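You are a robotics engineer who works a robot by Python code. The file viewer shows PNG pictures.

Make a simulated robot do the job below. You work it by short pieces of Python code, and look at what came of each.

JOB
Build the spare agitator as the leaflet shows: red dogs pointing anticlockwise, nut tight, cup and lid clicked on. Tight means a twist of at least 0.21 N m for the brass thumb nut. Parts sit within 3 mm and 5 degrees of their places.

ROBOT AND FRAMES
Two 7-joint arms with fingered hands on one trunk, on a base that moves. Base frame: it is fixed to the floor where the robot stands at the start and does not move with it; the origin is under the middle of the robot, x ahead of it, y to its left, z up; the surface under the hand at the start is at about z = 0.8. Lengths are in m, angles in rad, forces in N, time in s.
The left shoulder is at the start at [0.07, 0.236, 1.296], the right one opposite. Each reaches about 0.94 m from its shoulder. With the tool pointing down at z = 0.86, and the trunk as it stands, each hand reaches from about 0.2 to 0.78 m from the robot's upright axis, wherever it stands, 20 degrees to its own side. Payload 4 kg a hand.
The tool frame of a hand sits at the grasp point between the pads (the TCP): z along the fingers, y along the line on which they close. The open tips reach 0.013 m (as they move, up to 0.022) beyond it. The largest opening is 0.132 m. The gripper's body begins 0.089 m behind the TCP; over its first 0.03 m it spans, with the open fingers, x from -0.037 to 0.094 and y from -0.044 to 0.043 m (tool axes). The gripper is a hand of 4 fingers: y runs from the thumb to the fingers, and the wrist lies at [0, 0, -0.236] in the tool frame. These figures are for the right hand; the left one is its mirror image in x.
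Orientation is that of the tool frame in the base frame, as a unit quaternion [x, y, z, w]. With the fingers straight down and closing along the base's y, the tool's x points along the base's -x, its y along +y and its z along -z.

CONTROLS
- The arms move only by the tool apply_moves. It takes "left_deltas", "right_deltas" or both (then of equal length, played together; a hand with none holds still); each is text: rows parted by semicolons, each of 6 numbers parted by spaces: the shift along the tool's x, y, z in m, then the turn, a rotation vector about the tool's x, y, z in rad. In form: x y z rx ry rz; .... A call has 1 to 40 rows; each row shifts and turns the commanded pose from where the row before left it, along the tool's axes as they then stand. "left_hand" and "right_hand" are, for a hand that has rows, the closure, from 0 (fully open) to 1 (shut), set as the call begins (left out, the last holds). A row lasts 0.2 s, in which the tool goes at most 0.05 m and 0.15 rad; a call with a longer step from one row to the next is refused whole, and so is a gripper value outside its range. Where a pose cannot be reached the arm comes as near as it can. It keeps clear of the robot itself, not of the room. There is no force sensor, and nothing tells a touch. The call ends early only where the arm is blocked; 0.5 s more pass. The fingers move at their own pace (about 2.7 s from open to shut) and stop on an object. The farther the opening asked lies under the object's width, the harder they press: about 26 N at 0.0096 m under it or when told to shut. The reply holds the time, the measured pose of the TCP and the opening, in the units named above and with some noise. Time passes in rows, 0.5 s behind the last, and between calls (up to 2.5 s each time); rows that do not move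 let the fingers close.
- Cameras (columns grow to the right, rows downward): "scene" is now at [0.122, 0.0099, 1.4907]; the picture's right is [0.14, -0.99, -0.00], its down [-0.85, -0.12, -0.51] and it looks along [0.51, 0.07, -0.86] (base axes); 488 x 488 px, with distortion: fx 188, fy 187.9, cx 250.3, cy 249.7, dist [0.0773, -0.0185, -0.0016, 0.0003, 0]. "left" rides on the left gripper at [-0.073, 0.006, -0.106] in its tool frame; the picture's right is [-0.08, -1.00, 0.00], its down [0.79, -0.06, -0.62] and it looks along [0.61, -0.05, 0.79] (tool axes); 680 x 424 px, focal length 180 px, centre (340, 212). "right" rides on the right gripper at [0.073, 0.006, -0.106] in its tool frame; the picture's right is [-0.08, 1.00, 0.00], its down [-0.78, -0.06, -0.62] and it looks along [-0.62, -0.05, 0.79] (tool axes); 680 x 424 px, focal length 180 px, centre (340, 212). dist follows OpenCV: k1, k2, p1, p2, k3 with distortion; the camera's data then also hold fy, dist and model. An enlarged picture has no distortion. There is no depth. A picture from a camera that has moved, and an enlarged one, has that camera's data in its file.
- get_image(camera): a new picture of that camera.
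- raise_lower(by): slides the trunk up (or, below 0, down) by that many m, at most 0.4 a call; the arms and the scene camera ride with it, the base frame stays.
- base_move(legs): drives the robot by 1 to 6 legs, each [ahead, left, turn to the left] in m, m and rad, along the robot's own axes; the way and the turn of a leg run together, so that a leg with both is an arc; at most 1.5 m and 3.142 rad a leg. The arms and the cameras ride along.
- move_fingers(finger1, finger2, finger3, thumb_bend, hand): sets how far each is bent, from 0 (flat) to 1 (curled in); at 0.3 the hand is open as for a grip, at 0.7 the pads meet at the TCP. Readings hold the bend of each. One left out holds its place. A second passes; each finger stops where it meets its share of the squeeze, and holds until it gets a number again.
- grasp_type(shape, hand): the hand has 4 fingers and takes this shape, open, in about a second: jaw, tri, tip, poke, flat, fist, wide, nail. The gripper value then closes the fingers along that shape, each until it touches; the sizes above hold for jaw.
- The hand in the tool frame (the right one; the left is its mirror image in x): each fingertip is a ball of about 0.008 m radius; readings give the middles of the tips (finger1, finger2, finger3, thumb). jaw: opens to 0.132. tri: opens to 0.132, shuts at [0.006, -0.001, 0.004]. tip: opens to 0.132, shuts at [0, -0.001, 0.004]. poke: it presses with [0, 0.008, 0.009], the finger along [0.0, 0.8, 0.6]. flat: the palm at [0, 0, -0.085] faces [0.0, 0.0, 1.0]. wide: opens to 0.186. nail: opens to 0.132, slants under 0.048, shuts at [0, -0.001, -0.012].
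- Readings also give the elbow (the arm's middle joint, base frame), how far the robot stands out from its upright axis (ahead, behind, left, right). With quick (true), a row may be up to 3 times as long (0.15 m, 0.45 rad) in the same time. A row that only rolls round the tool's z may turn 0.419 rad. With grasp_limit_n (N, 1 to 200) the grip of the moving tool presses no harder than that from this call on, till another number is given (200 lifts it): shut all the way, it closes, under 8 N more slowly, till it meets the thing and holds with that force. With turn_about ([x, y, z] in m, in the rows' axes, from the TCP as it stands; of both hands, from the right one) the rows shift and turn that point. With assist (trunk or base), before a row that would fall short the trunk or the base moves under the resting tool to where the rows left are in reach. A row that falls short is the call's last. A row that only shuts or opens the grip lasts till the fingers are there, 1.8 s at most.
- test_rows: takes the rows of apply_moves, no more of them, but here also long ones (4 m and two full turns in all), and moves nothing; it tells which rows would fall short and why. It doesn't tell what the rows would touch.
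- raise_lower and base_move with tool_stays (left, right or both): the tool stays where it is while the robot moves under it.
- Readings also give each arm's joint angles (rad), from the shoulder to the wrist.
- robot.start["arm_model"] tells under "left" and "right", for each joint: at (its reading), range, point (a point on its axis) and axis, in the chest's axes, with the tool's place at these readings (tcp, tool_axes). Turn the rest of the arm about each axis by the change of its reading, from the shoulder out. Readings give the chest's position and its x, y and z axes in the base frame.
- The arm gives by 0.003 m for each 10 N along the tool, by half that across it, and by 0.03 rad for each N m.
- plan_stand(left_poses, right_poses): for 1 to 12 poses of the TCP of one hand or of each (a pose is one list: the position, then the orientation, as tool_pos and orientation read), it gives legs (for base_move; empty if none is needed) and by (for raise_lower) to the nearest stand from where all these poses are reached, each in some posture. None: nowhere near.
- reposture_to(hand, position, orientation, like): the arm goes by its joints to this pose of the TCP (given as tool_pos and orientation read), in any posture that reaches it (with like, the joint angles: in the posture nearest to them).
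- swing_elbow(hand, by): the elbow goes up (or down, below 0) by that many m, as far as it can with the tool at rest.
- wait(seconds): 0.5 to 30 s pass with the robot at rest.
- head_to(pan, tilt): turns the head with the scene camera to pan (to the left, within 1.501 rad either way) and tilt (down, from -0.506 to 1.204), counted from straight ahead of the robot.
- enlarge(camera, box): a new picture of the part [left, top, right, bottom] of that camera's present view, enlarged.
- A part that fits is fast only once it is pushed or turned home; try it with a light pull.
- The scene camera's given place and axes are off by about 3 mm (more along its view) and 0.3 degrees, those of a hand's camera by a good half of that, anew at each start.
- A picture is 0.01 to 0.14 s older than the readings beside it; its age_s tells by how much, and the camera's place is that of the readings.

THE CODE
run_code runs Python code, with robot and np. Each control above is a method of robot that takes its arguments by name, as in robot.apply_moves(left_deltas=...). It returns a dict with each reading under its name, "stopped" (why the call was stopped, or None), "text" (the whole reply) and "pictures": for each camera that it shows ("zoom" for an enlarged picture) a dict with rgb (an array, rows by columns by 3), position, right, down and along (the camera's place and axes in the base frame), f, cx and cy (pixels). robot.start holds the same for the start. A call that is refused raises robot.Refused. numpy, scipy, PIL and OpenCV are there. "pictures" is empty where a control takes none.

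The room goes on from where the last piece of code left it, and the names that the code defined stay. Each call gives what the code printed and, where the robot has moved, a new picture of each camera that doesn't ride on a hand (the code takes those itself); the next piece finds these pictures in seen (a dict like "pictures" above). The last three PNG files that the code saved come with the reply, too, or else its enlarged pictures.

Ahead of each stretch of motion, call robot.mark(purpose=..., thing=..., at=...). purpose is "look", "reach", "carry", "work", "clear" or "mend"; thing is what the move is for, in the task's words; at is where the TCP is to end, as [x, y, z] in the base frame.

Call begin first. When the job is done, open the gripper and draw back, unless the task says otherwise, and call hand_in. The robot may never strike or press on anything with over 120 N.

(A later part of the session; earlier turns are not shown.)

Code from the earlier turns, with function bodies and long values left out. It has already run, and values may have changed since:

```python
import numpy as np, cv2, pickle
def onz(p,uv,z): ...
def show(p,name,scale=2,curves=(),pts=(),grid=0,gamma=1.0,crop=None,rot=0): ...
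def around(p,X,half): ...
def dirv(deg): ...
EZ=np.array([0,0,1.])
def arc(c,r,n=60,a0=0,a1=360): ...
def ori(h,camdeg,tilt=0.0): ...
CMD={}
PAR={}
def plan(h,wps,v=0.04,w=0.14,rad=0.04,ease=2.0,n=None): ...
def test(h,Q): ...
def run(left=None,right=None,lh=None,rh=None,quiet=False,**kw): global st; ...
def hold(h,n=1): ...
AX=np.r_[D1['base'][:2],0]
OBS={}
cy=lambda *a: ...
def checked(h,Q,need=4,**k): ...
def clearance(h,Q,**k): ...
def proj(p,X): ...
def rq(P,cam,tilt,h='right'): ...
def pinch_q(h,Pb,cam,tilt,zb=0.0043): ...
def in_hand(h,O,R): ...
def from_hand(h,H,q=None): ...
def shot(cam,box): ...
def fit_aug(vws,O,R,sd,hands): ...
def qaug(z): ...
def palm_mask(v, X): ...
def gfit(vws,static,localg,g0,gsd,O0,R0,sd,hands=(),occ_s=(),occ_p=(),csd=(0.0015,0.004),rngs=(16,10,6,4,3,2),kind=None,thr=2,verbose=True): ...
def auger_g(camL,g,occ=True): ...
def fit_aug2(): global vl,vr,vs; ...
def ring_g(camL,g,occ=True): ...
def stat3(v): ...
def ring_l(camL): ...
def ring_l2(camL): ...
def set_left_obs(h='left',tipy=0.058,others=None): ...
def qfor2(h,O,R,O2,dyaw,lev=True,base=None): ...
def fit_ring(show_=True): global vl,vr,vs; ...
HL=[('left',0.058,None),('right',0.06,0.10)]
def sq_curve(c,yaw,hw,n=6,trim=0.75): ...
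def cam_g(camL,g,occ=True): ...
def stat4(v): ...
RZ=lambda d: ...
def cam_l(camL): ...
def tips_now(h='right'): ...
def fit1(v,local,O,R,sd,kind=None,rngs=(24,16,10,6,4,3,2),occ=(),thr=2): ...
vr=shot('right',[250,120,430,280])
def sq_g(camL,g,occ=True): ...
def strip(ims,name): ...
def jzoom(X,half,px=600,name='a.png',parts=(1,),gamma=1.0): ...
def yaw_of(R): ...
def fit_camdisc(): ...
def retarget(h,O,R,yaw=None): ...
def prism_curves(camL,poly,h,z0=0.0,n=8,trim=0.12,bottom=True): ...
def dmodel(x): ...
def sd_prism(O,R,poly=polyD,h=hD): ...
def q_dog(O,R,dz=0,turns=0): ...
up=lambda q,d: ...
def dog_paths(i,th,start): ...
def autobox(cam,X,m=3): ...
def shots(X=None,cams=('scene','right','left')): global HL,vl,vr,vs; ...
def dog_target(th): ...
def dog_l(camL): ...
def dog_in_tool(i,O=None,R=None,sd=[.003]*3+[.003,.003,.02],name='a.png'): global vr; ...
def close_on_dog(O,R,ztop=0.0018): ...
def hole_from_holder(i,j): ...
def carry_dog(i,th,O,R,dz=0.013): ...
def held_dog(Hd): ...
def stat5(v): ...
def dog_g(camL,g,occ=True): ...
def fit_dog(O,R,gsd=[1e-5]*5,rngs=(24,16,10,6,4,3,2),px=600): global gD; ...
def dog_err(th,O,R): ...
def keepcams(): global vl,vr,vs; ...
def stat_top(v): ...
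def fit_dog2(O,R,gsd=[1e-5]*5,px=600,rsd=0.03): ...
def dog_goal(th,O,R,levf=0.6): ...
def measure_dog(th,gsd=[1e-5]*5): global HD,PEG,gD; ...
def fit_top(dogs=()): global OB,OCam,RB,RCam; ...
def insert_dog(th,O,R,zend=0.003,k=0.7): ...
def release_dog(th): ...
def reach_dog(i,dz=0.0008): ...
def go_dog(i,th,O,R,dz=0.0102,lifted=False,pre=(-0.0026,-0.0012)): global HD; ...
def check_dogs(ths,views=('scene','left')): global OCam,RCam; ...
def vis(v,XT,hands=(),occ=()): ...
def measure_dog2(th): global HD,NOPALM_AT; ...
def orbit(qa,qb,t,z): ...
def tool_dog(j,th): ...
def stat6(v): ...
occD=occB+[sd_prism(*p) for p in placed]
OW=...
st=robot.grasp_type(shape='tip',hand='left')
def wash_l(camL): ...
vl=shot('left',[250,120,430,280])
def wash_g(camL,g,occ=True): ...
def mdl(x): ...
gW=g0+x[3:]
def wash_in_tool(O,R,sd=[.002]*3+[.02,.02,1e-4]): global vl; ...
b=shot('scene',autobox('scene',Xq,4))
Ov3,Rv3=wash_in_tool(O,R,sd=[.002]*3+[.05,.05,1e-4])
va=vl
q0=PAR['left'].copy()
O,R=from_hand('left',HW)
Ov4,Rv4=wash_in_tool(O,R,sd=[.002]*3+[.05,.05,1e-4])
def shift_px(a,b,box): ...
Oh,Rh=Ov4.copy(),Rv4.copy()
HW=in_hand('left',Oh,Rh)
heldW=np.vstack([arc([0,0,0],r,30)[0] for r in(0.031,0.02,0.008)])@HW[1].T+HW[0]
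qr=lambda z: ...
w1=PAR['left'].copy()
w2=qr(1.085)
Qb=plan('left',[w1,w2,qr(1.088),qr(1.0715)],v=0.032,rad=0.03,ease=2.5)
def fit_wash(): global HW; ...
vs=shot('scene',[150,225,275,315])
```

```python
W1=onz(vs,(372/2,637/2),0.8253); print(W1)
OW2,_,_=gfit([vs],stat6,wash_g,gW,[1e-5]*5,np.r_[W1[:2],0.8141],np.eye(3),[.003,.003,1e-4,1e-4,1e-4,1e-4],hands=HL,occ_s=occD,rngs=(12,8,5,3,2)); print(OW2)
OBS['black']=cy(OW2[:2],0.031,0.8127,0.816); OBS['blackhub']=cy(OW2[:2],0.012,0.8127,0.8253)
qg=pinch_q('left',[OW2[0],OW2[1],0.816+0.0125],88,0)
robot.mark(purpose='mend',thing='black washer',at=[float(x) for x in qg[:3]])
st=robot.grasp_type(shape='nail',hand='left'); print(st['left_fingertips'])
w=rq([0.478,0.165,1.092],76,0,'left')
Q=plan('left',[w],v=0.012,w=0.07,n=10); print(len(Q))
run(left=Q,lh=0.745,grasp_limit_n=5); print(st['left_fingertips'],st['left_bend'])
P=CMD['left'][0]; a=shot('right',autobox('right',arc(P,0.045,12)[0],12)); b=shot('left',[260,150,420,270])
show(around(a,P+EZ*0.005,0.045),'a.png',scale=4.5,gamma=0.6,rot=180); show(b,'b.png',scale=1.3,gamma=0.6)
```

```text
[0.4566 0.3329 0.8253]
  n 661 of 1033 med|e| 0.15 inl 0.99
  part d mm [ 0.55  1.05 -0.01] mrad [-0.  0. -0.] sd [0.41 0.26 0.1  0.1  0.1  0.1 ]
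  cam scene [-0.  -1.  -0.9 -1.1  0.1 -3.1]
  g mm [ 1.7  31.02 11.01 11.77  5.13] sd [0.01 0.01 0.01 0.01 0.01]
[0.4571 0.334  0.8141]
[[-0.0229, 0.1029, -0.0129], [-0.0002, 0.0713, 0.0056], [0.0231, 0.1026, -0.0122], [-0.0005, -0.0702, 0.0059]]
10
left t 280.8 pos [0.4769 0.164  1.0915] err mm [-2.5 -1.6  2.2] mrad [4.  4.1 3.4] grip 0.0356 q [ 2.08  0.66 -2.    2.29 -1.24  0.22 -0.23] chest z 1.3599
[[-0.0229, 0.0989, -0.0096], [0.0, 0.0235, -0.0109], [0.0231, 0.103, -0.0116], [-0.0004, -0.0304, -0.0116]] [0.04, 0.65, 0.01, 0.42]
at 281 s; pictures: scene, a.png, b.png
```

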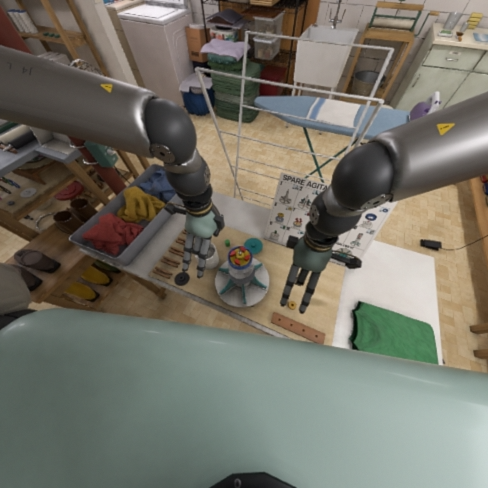

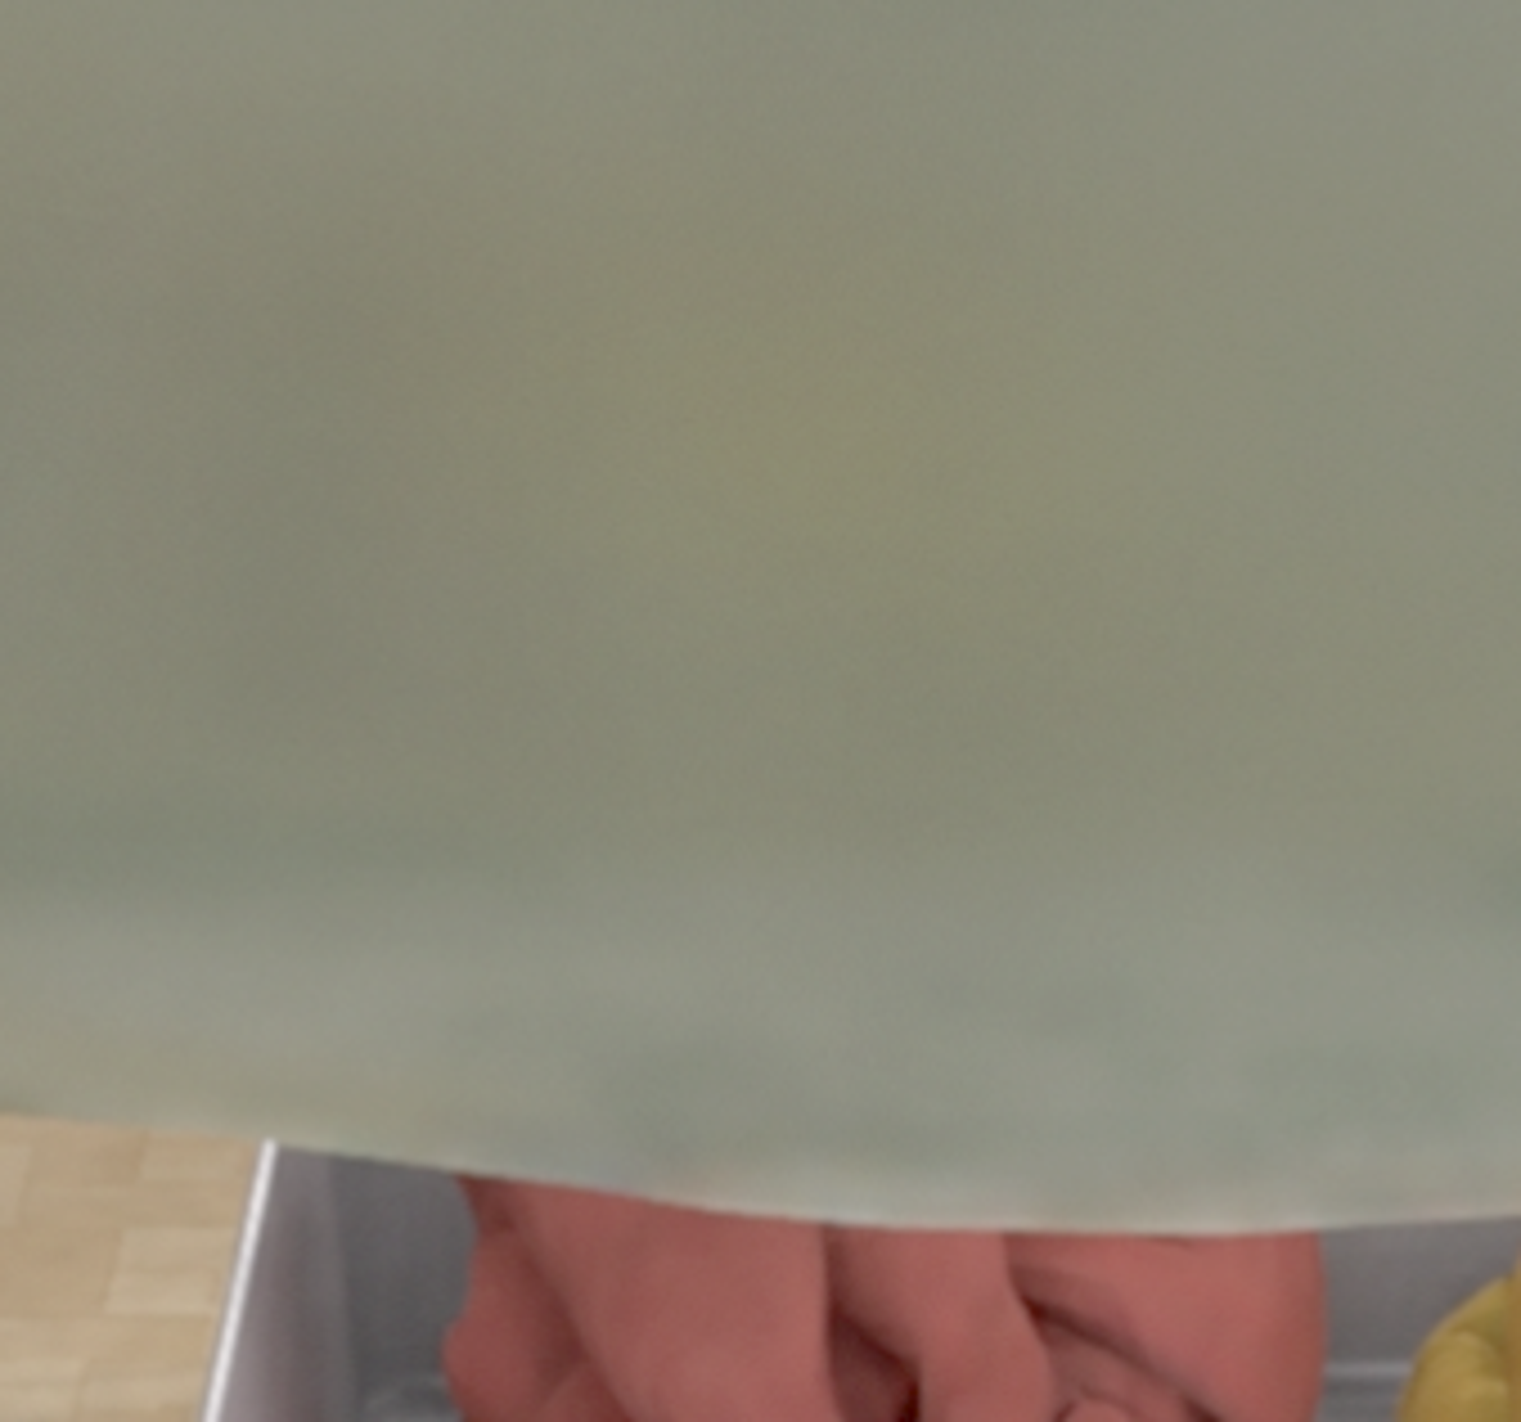

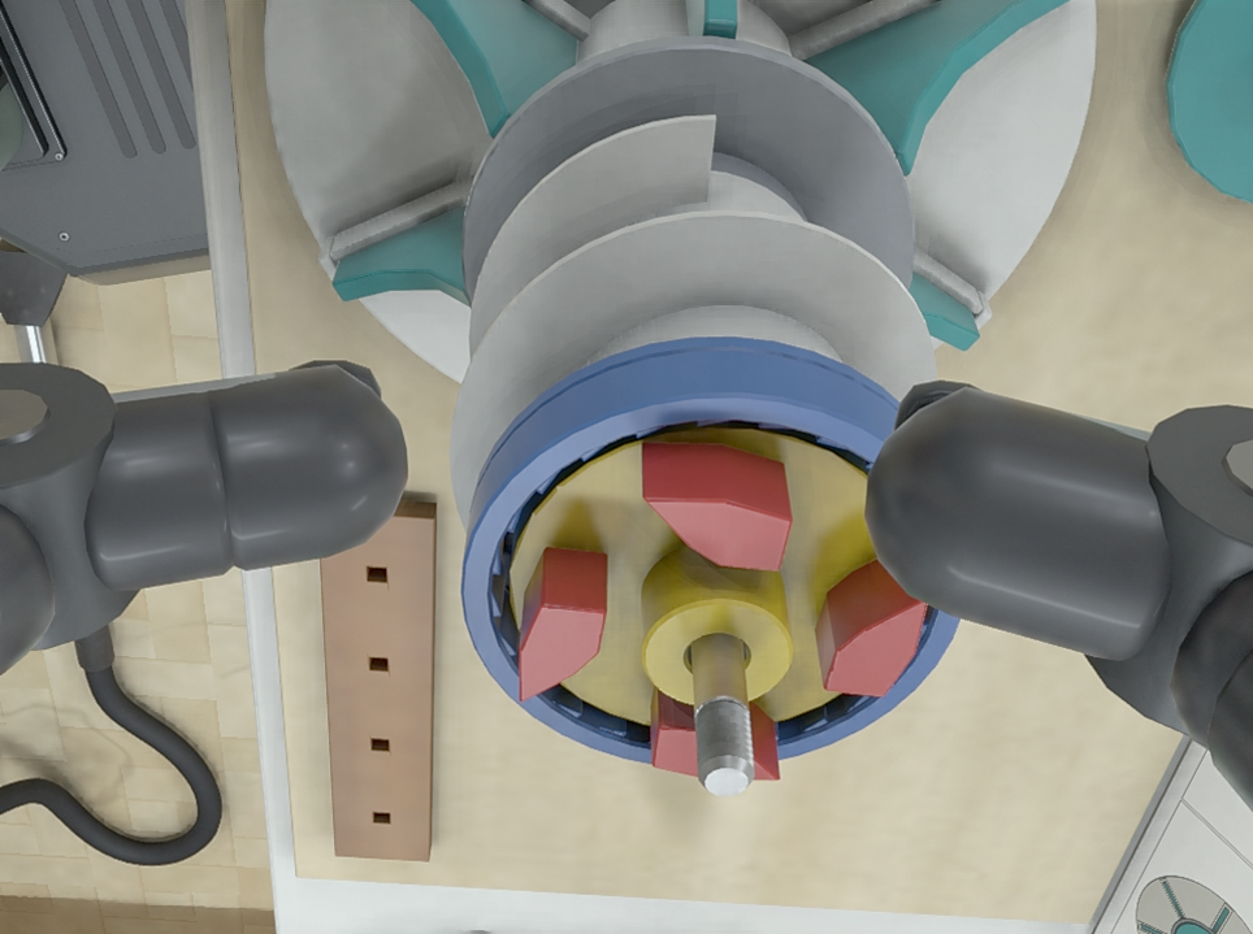

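```python
import inspect
from PIL import Image
r=robot.get_image(camera='scene'); Image.fromarray(r['pictures']['scene']['rgb']).resize((976,976),Image.LANCZOS).save('a.png')
r=robot.get_image(camera='left'); Image.fromarray(r['pictures']['left']['rgb']).resize((1360,848),Image.LANCZOS).save('b.png')
r=robot.get_image(camera='right'); Image.fromarray(r['pictures']['right']['rgb']).resize((1360,848),Image.LANCZOS).save('c.png')
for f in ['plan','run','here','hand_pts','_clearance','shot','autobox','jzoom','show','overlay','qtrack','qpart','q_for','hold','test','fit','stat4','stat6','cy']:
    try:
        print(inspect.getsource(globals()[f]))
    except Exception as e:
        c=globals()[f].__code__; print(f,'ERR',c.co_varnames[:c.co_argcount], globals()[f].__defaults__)
print(list(OBS))
```

```text
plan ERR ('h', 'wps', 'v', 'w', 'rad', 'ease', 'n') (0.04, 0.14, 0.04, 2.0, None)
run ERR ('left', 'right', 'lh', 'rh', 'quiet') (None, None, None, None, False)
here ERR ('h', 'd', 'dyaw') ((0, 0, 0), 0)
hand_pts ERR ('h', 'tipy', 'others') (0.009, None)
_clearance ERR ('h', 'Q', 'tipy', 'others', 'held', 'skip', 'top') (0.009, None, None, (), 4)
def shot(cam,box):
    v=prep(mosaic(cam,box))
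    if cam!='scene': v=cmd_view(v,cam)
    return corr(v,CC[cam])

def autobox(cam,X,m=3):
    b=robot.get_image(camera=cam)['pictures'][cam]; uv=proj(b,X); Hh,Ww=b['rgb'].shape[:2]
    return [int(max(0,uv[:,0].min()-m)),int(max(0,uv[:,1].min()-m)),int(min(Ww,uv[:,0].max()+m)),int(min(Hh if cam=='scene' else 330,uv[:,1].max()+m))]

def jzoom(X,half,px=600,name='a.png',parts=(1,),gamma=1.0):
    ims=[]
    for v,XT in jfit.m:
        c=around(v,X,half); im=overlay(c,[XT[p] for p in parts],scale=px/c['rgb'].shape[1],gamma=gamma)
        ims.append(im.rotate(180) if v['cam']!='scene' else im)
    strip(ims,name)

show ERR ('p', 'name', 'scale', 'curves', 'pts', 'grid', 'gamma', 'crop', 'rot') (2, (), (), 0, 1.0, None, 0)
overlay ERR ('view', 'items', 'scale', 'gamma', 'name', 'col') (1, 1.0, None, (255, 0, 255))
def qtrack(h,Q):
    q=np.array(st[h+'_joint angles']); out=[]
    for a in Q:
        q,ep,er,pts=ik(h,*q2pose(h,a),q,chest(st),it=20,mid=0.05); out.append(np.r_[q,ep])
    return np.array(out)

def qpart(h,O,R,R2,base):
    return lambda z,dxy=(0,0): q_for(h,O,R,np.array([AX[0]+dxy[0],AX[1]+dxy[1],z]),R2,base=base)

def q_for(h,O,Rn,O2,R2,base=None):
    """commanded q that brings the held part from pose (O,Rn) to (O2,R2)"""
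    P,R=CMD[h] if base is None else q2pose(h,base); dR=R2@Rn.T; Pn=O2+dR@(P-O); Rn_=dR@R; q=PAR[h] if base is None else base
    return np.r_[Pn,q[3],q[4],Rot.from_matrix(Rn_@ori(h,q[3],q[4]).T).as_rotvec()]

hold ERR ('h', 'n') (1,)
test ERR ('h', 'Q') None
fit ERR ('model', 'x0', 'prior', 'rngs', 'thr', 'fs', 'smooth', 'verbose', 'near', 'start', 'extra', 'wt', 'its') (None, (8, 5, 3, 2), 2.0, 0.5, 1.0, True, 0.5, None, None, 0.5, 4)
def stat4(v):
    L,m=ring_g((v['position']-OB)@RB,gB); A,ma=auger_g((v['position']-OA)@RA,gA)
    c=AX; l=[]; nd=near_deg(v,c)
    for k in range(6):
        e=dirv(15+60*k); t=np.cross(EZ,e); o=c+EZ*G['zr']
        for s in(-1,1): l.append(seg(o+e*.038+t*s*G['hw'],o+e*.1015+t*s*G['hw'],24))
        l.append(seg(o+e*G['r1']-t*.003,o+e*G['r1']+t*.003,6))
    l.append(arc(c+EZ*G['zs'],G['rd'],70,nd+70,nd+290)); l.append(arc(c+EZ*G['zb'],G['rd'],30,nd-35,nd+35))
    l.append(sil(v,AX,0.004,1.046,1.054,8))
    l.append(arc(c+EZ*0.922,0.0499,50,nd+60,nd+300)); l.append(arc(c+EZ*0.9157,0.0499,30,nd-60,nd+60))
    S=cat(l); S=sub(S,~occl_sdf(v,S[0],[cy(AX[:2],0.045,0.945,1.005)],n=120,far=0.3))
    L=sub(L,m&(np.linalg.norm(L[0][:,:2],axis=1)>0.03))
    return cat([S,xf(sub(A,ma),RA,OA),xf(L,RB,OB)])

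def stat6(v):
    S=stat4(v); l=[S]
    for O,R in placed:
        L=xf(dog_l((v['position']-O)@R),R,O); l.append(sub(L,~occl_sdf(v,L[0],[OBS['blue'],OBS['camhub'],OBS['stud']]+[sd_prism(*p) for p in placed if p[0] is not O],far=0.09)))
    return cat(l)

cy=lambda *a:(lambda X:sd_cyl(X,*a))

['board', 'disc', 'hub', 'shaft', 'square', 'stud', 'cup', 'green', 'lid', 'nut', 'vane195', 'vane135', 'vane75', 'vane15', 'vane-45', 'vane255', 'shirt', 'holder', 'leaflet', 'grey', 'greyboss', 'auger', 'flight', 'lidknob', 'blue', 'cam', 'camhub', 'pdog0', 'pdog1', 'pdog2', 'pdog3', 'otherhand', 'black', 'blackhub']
at 281 s; pictures: a.png, b.png, c.png
```

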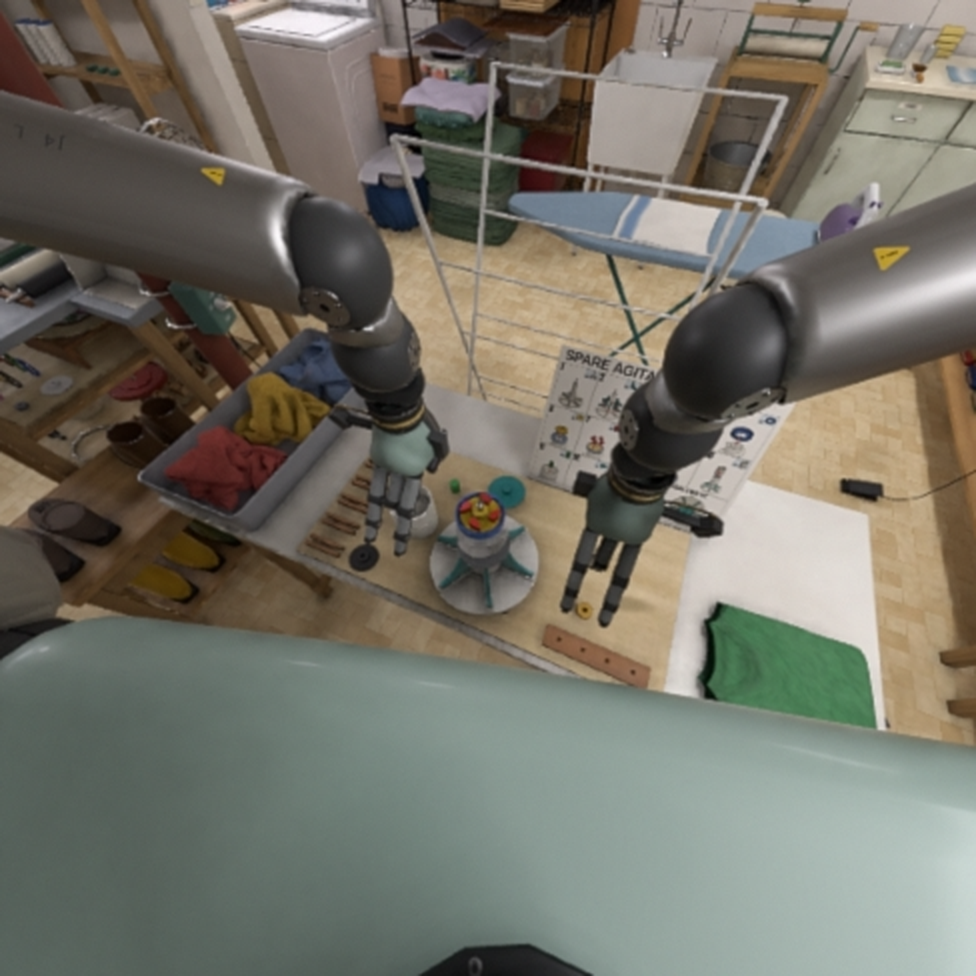

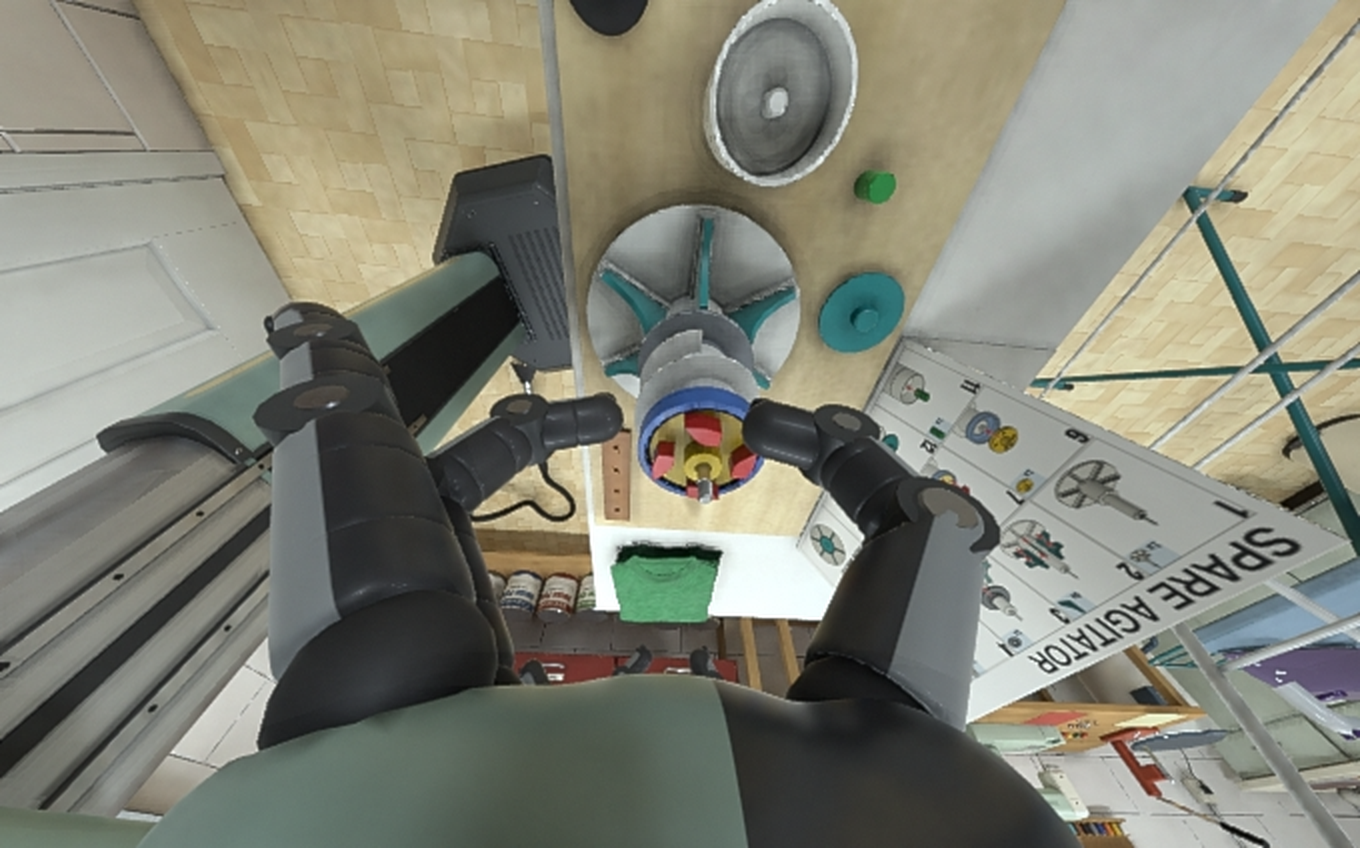

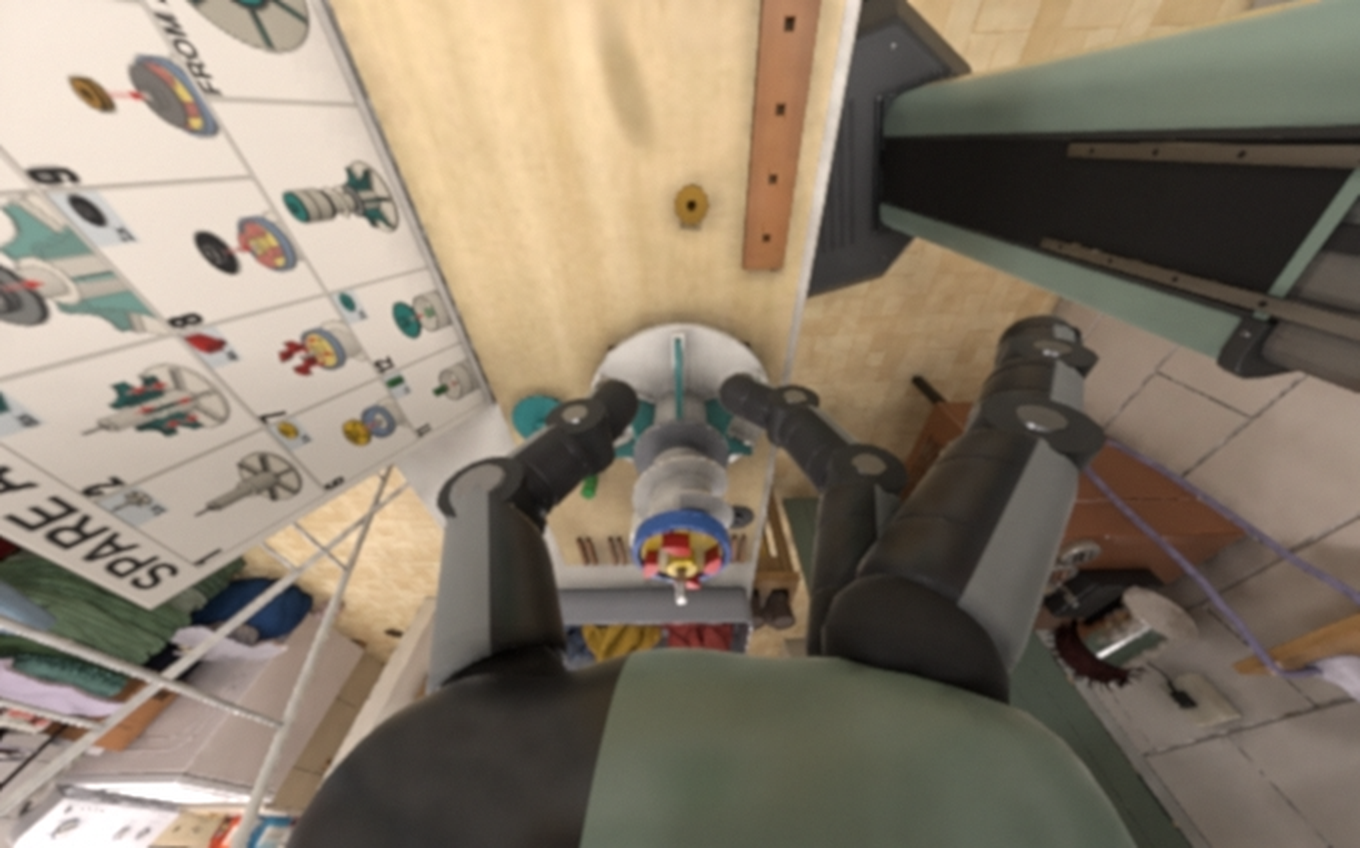

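```python
v=shot('left',[220,170,460,250]); show(v,'a.png',1,gamma=0.55)
print(v['rgb'].shape)
v2=shot('right',[20,0,240,220]); show(v2,'b.png',1,rot=180) 
print(st['left_fingertips'])
```

```text
(480, 1444, 3)
[[-0.0229, 0.0989, -0.0096], [0.0, 0.0235, -0.0109], [0.0231, 0.103, -0.0116], [-0.0004, -0.0304, -0.0116]]
at 281 s; pictures: a.png, b.png
```

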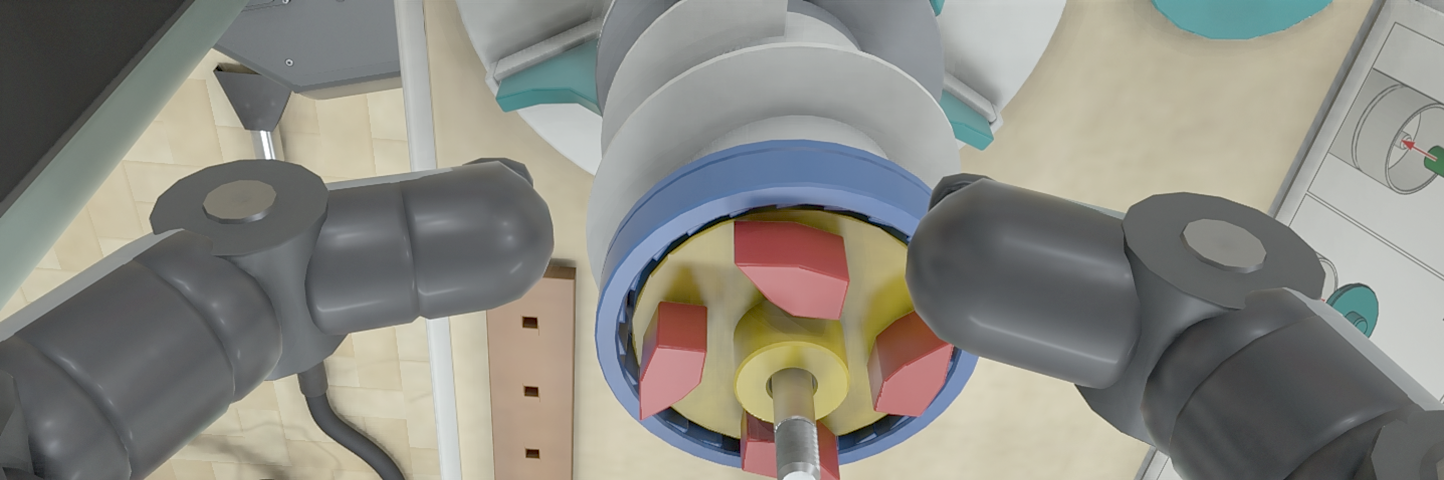

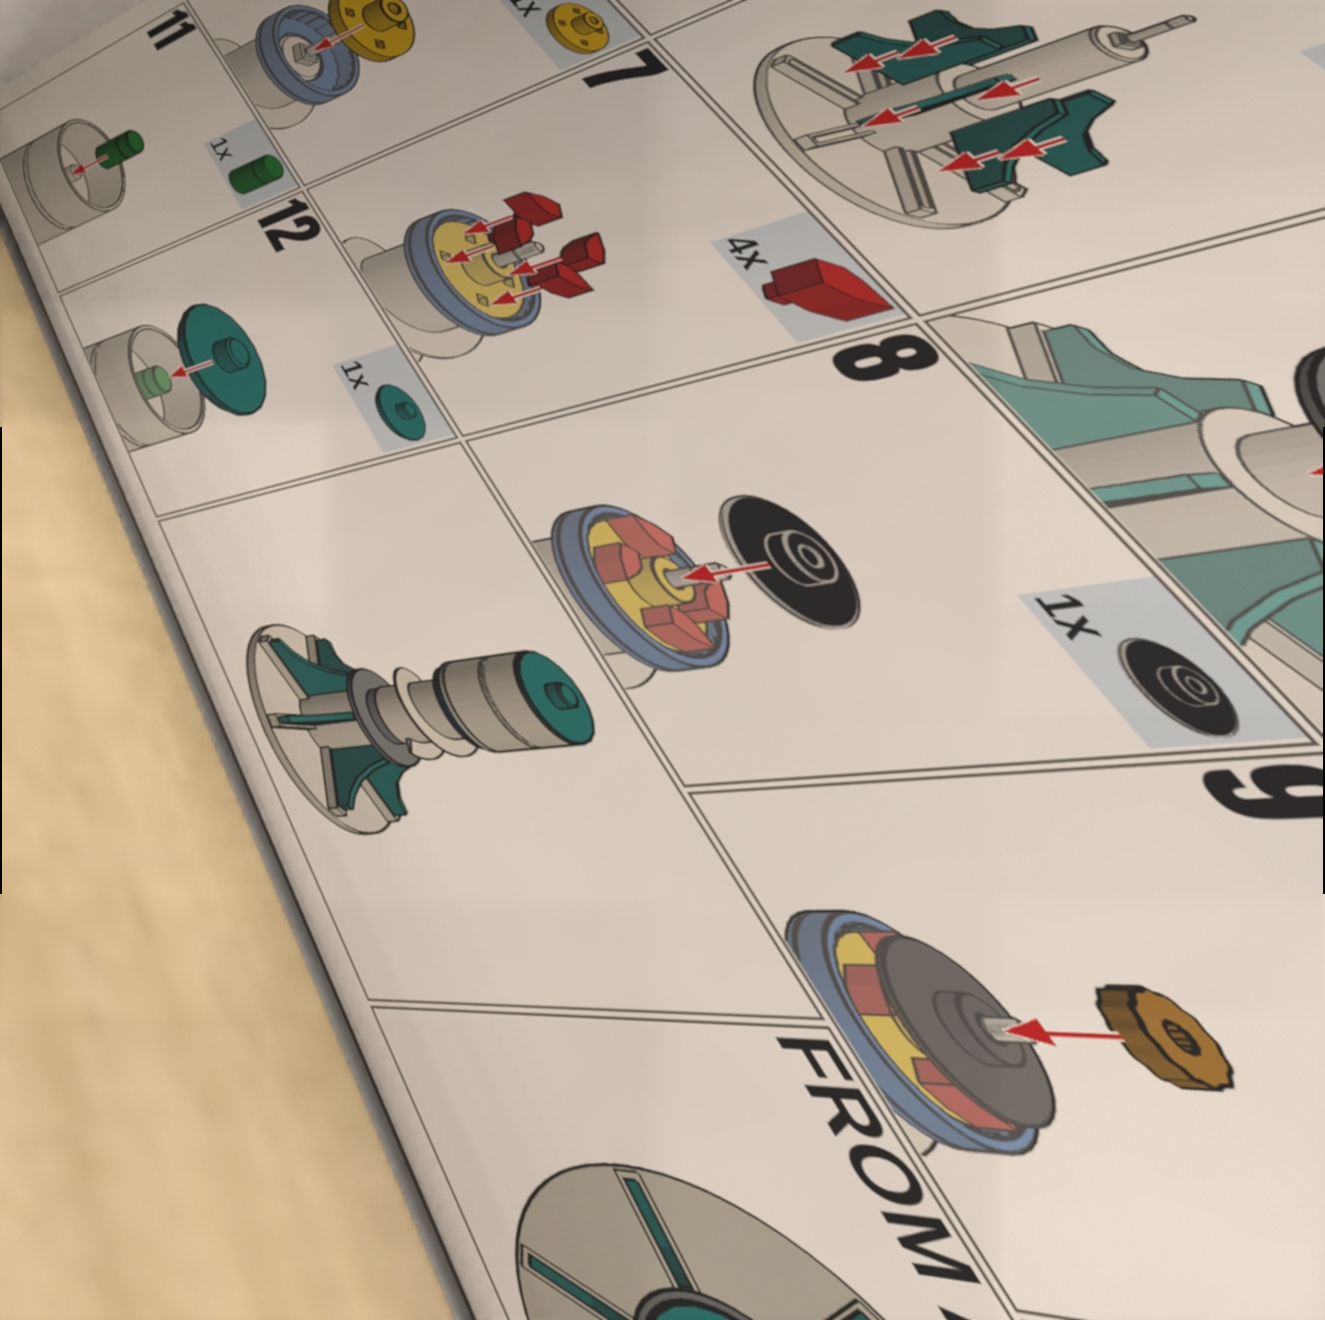

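```python
def nail_q(h,Pb,cam,yb=-0.003,zb=-0.011):
    R=ori(h,cam,0); return rq(np.asarray(Pb)-R[:,2]*zb-R[:,1]*yb,cam,0,h)
qh=nail_q('left',[OW2[0],OW2[1],0.842],88)
Q=plan('left',[np.r_[0.468,0.30,1.02,82,0,qh[5:]],up(qh,0.06),qh],v=0.035)
print(len(Q)); print(np.array(Q)[:,:5].round(4))
print(test('left',Q))
Qs=[up(q,0.015) for q in Q]
print(clearance('left',Qs,tipy=0.027,others=0.10))
print(clearance('left',Q,tipy=0.027,others=0.10,skip=('board','black','blackhub')))
```

```text
12
[[ 0.4788  0.1732  1.0854 76.3396  0.    ]
 [ 0.4768  0.196   1.0736 77.3585  0.    ]
 [ 0.4742  0.2265  1.0579 78.7171  0.    ]
 [ 0.4717  0.2569  1.0422 80.0756  0.    ]
 [ 0.4689  0.2855  1.0237 81.5014  0.    ]
 [ 0.4658  0.3051  0.996  83.0649  0.    ]
 [ 0.4626  0.3149  0.9633 84.585   0.    ]
 [ 0.4595  0.3236  0.9302 86.0914  0.    ]
 [ 0.4569  0.3309  0.8967 87.3388  0.    ]
 [ 0.4556  0.3343  0.8626 87.943   0.    ]
 [ 0.4555  0.3347  0.8369 88.      0.    ]
 [ 0.4555  0.3347  0.8283 88.      0.    ]]
every row is in reach
left fingertips at the last pose, as now bent (base frame): [[0.355, 0.36, 0.838], [0.429, 0.334, 0.841], [0.349, 0.314, 0.841], [0.484, 0.332, 0.842]]
  clear: [(np.float64(11.7), 'blackhub', 'row11', '[0, -28, 4]'), (np.float64(16.5), 'black', 'row11', '[0, -28, 4]'), (np.float64(19.8), 'board', 'row11', '[0, -28, 4]'), (np.float64(44.7), 'cup', 'row10', '[0, -50, -47]')]
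11.7
  clear: [(np.float64(44.5), 'cup', 'row9.5', '[0, -50, -47]'), (np.float64(61.1), 'blue', 'row0', '[0, -28, 4]'), (np.float64(61.3), 'pdog0', 'row0', '[0, -28, 4]'), (np.float64(68.3), 'cam', 'row0', '[0, -28, 4]')]
44.5
at 281 s; pictures: scene
```

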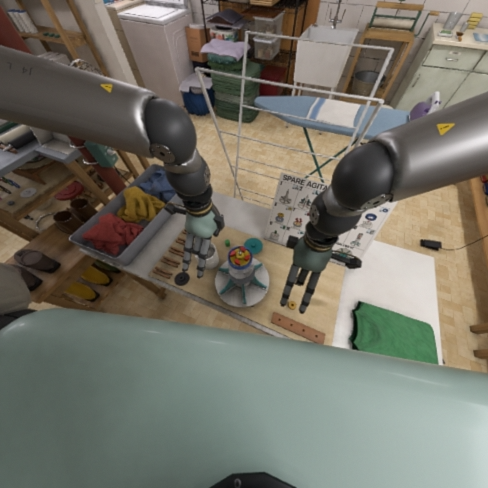

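```python
robot.mark(purpose='mend',thing='black washer',at=[float(OW2[0]),float(OW2[1]),0.831])
run(left=Q)
print(st['left_tool_pos'],st['left_fingertips'])
O,R=wash_in_tool(OW2,np.eye(3),sd=[.003,.003,.0005,.005,.005,1e-4])
print(O)
```

```text
left t 284.3 pos [0.4513 0.3317 0.829 ] err mm [-4.2 -3.   0.7] mrad [-1.4  7.4  1. ] grip 0.0342 q [ 1.4   1.07 -2.13  1.96 -0.92 -0.33 -0.8 ] chest z 1.3621
[0.4513, 0.3317, 0.829] [[-0.023, 0.1032, -0.0116], [0.0001, 0.0253, -0.0108], [0.0231, 0.103, -0.0116], [0.0005, -0.0271, -0.0124]]
  n 90 of 230 med|e| 0.22 inl 0.92
  d mm [ 1.87 -0.59  0.55] mrad [-1.8 -1.1  0. ]
washer in tool [ 0.53 -4.89 16.35] up [-0.002  0.001 -1.   ] hub top z 5.34
[0.459  0.3334 0.8146]
at 284 s; pictures: scene, a.png
```

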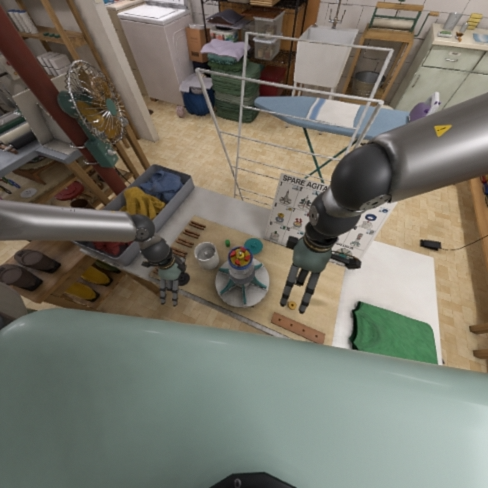

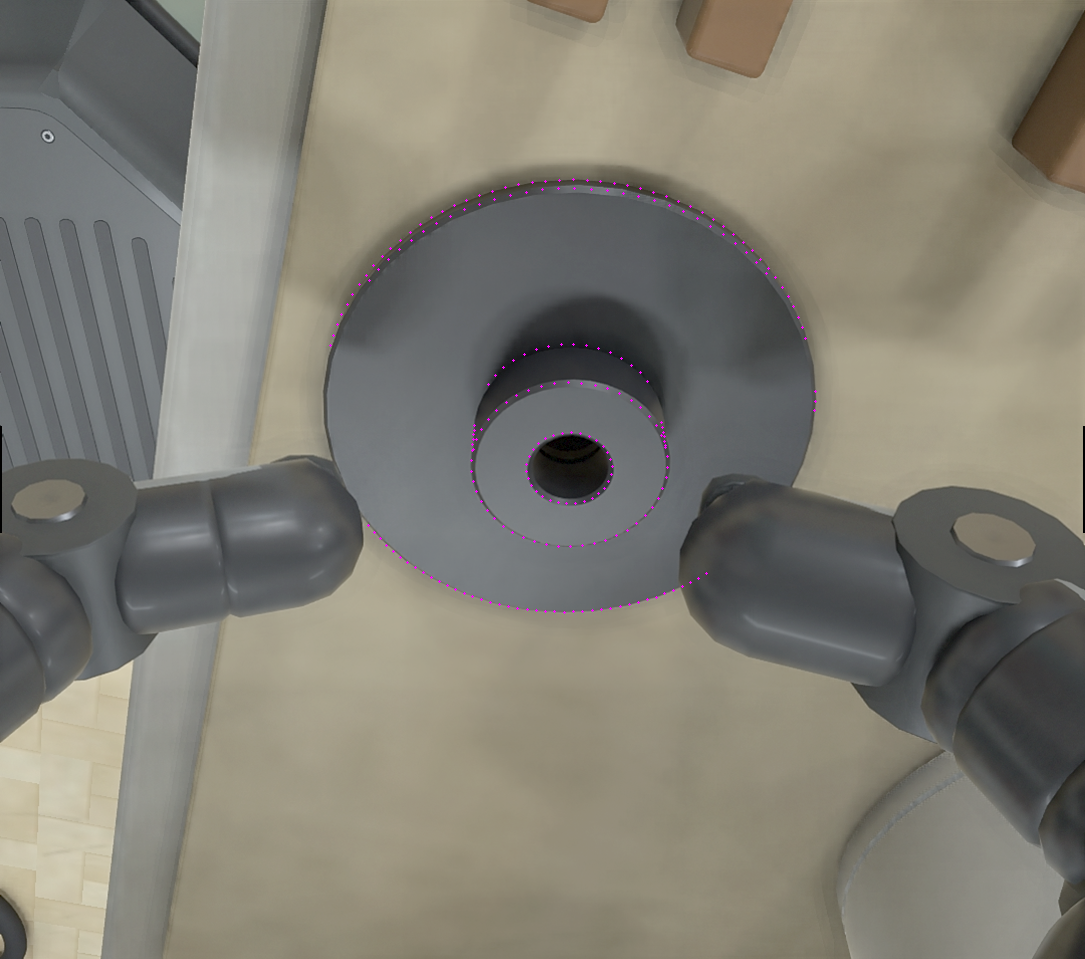

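```python
Hw=in_hand('left',O,R); Rt=CMD['left'][1]
q0=PAR['left'].copy()
d=Rt@np.array([Hw[0][0],Hw[0][1]+0.0008,0])
qa=q0.copy(); qa[:2]+=d[:2]
Q=[up(qa,-0.006),up(qa,-0.012),up(qa,-0.0155)]
run(left=Q)
print(st['left_fingertips'])
O,R=wash_in_tool(O,R,sd=[.002,.002,.002,.01,.01,1e-4]); print(O)
```

```text
left t 285.4 pos [0.4563 0.3334 0.8142] err mm [-3.3 -0.6  1.4] mrad [-1.4  7.4  1. ] grip 0.0342 q [ 1.36  1.04 -2.13  1.91 -0.89 -0.33 -0.82] chest z 1.3621
[[-0.023, 0.1032, -0.0116], [0.0001, 0.0253, -0.0108], [0.0231, 0.103, -0.0116], [0.0005, -0.0271, -0.0124]]
  n 129 of 235 med|e| 0.28 inl 0.98
  d mm [-0.92 -0.05 -1.49] mrad [8.5 2.8 0. ]
washer in tool [0.08 0.11 2.34] up [ 0.007 -0.002 -1.   ] hub top z -8.67
[0.4581 0.3333 0.8132]
at 285 s; pictures: scene, a.png
```

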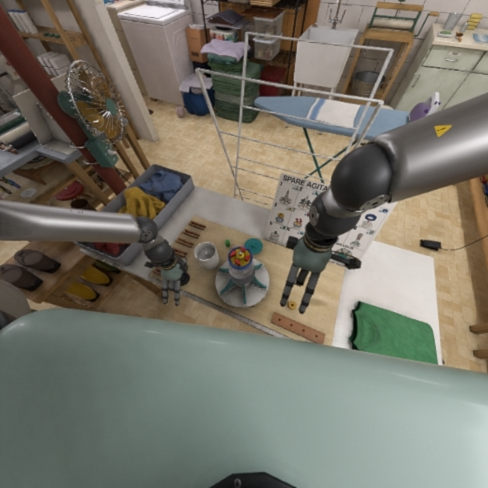

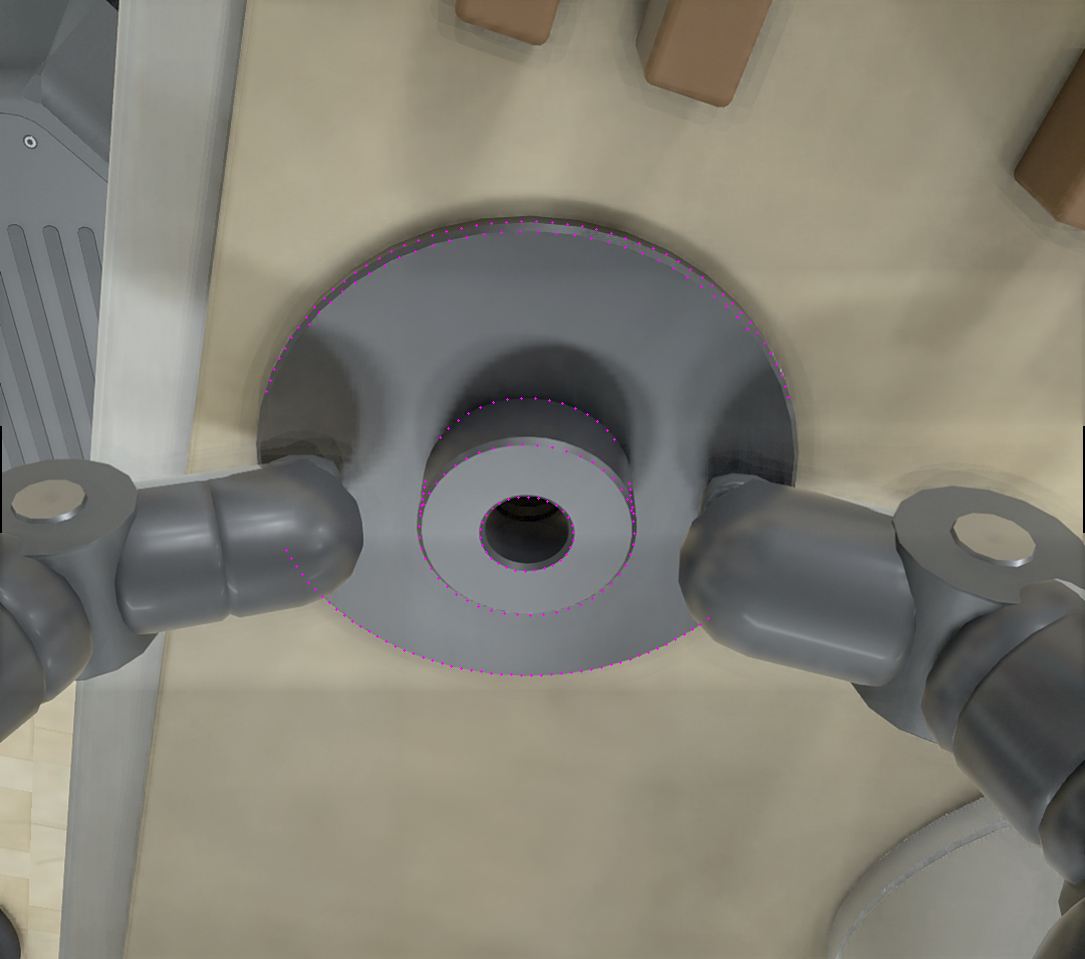

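```python
qb=up(PAR['left'],-0.0018)
run(left=[qb])
print(st['left_fingertips'])
O,R=wash_in_tool(O,R,sd=[.002,.002,.002,.01,.01,1e-4]); print(O)
```

```text
left t 285.7 pos [0.4561 0.332  0.8133] err mm [-3.5 -2.   2.3] mrad [-0.  6.  1.] grip 0.0342 q [ 1.36  1.04 -2.13  1.9  -0.88 -0.33 -0.82] chest z 1.3621
[[-0.023, 0.1032, -0.0116], [0.0001, 0.0253, -0.0108], [0.0231, 0.103, -0.0116], [0.0005, -0.0271, -0.0124]]
  n 116 of 235 med|e| 0.19 inl 0.91
  d mm [-0.17  0.55 -0.78] mrad [-1.  -0.1  0. ]
washer in tool [-0.46  0.3   1.32] up [ 0.006 -0.002 -1.   ] hub top z -9.69
[0.4579 0.3339 0.8124]
at 286 s; pictures: scene, a.png
```

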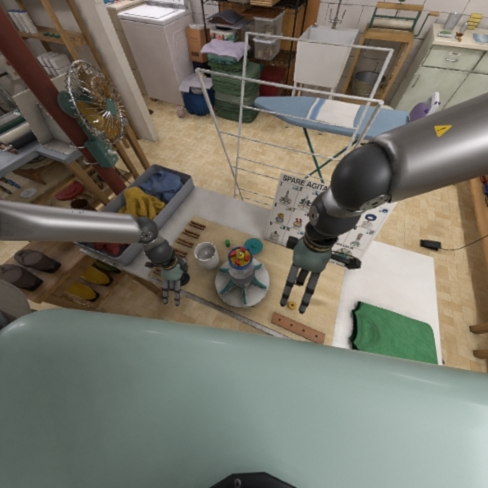

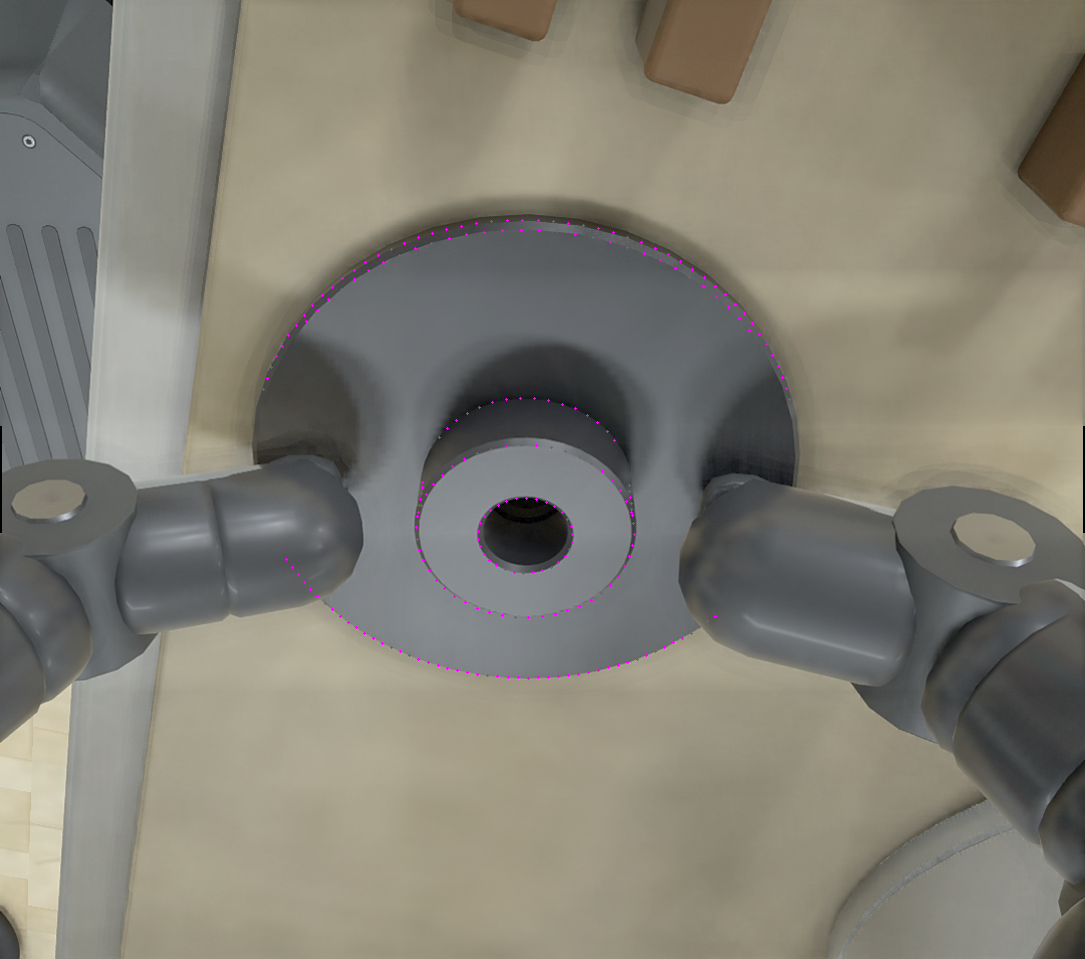

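```python
run(left=hold('left',1),lh=1.0,grasp_limit_n=6)
print(st['left_fingertips'],st['left_bend'])
O,R=wash_in_tool(O,R,sd=[.002,.002,.002,.02,.02,1e-4]); print(O)
```

```text
left t 287.2 pos [0.4576 0.3327 0.8131] err mm [-2.  -1.3  2.1] mrad [1.4 4.6 1. ] grip 0.0186 q [ 1.36  1.04 -2.13  1.9  -0.88 -0.33 -0.83] chest z 1.3621
[[-0.0226, 0.094, -0.005], [0.0002, 0.0155, -0.0109], [0.0226, 0.0927, -0.0047], [0.0, -0.0212, -0.0129]] [0.1, 0.71, 0.11, 0.52]
  n 125 of 227 med|e| 0.20 inl 0.90
  d mm [1.7  0.51 1.07] mrad [-1.3 -0.5 -0. ]
washer in tool [-1.03 -1.37  0.25] up [ 0.004 -0.001 -1.   ] hub top z -10.76
[0.4596 0.3344 0.8134]
at 287 s; pictures: scene, a.png
```

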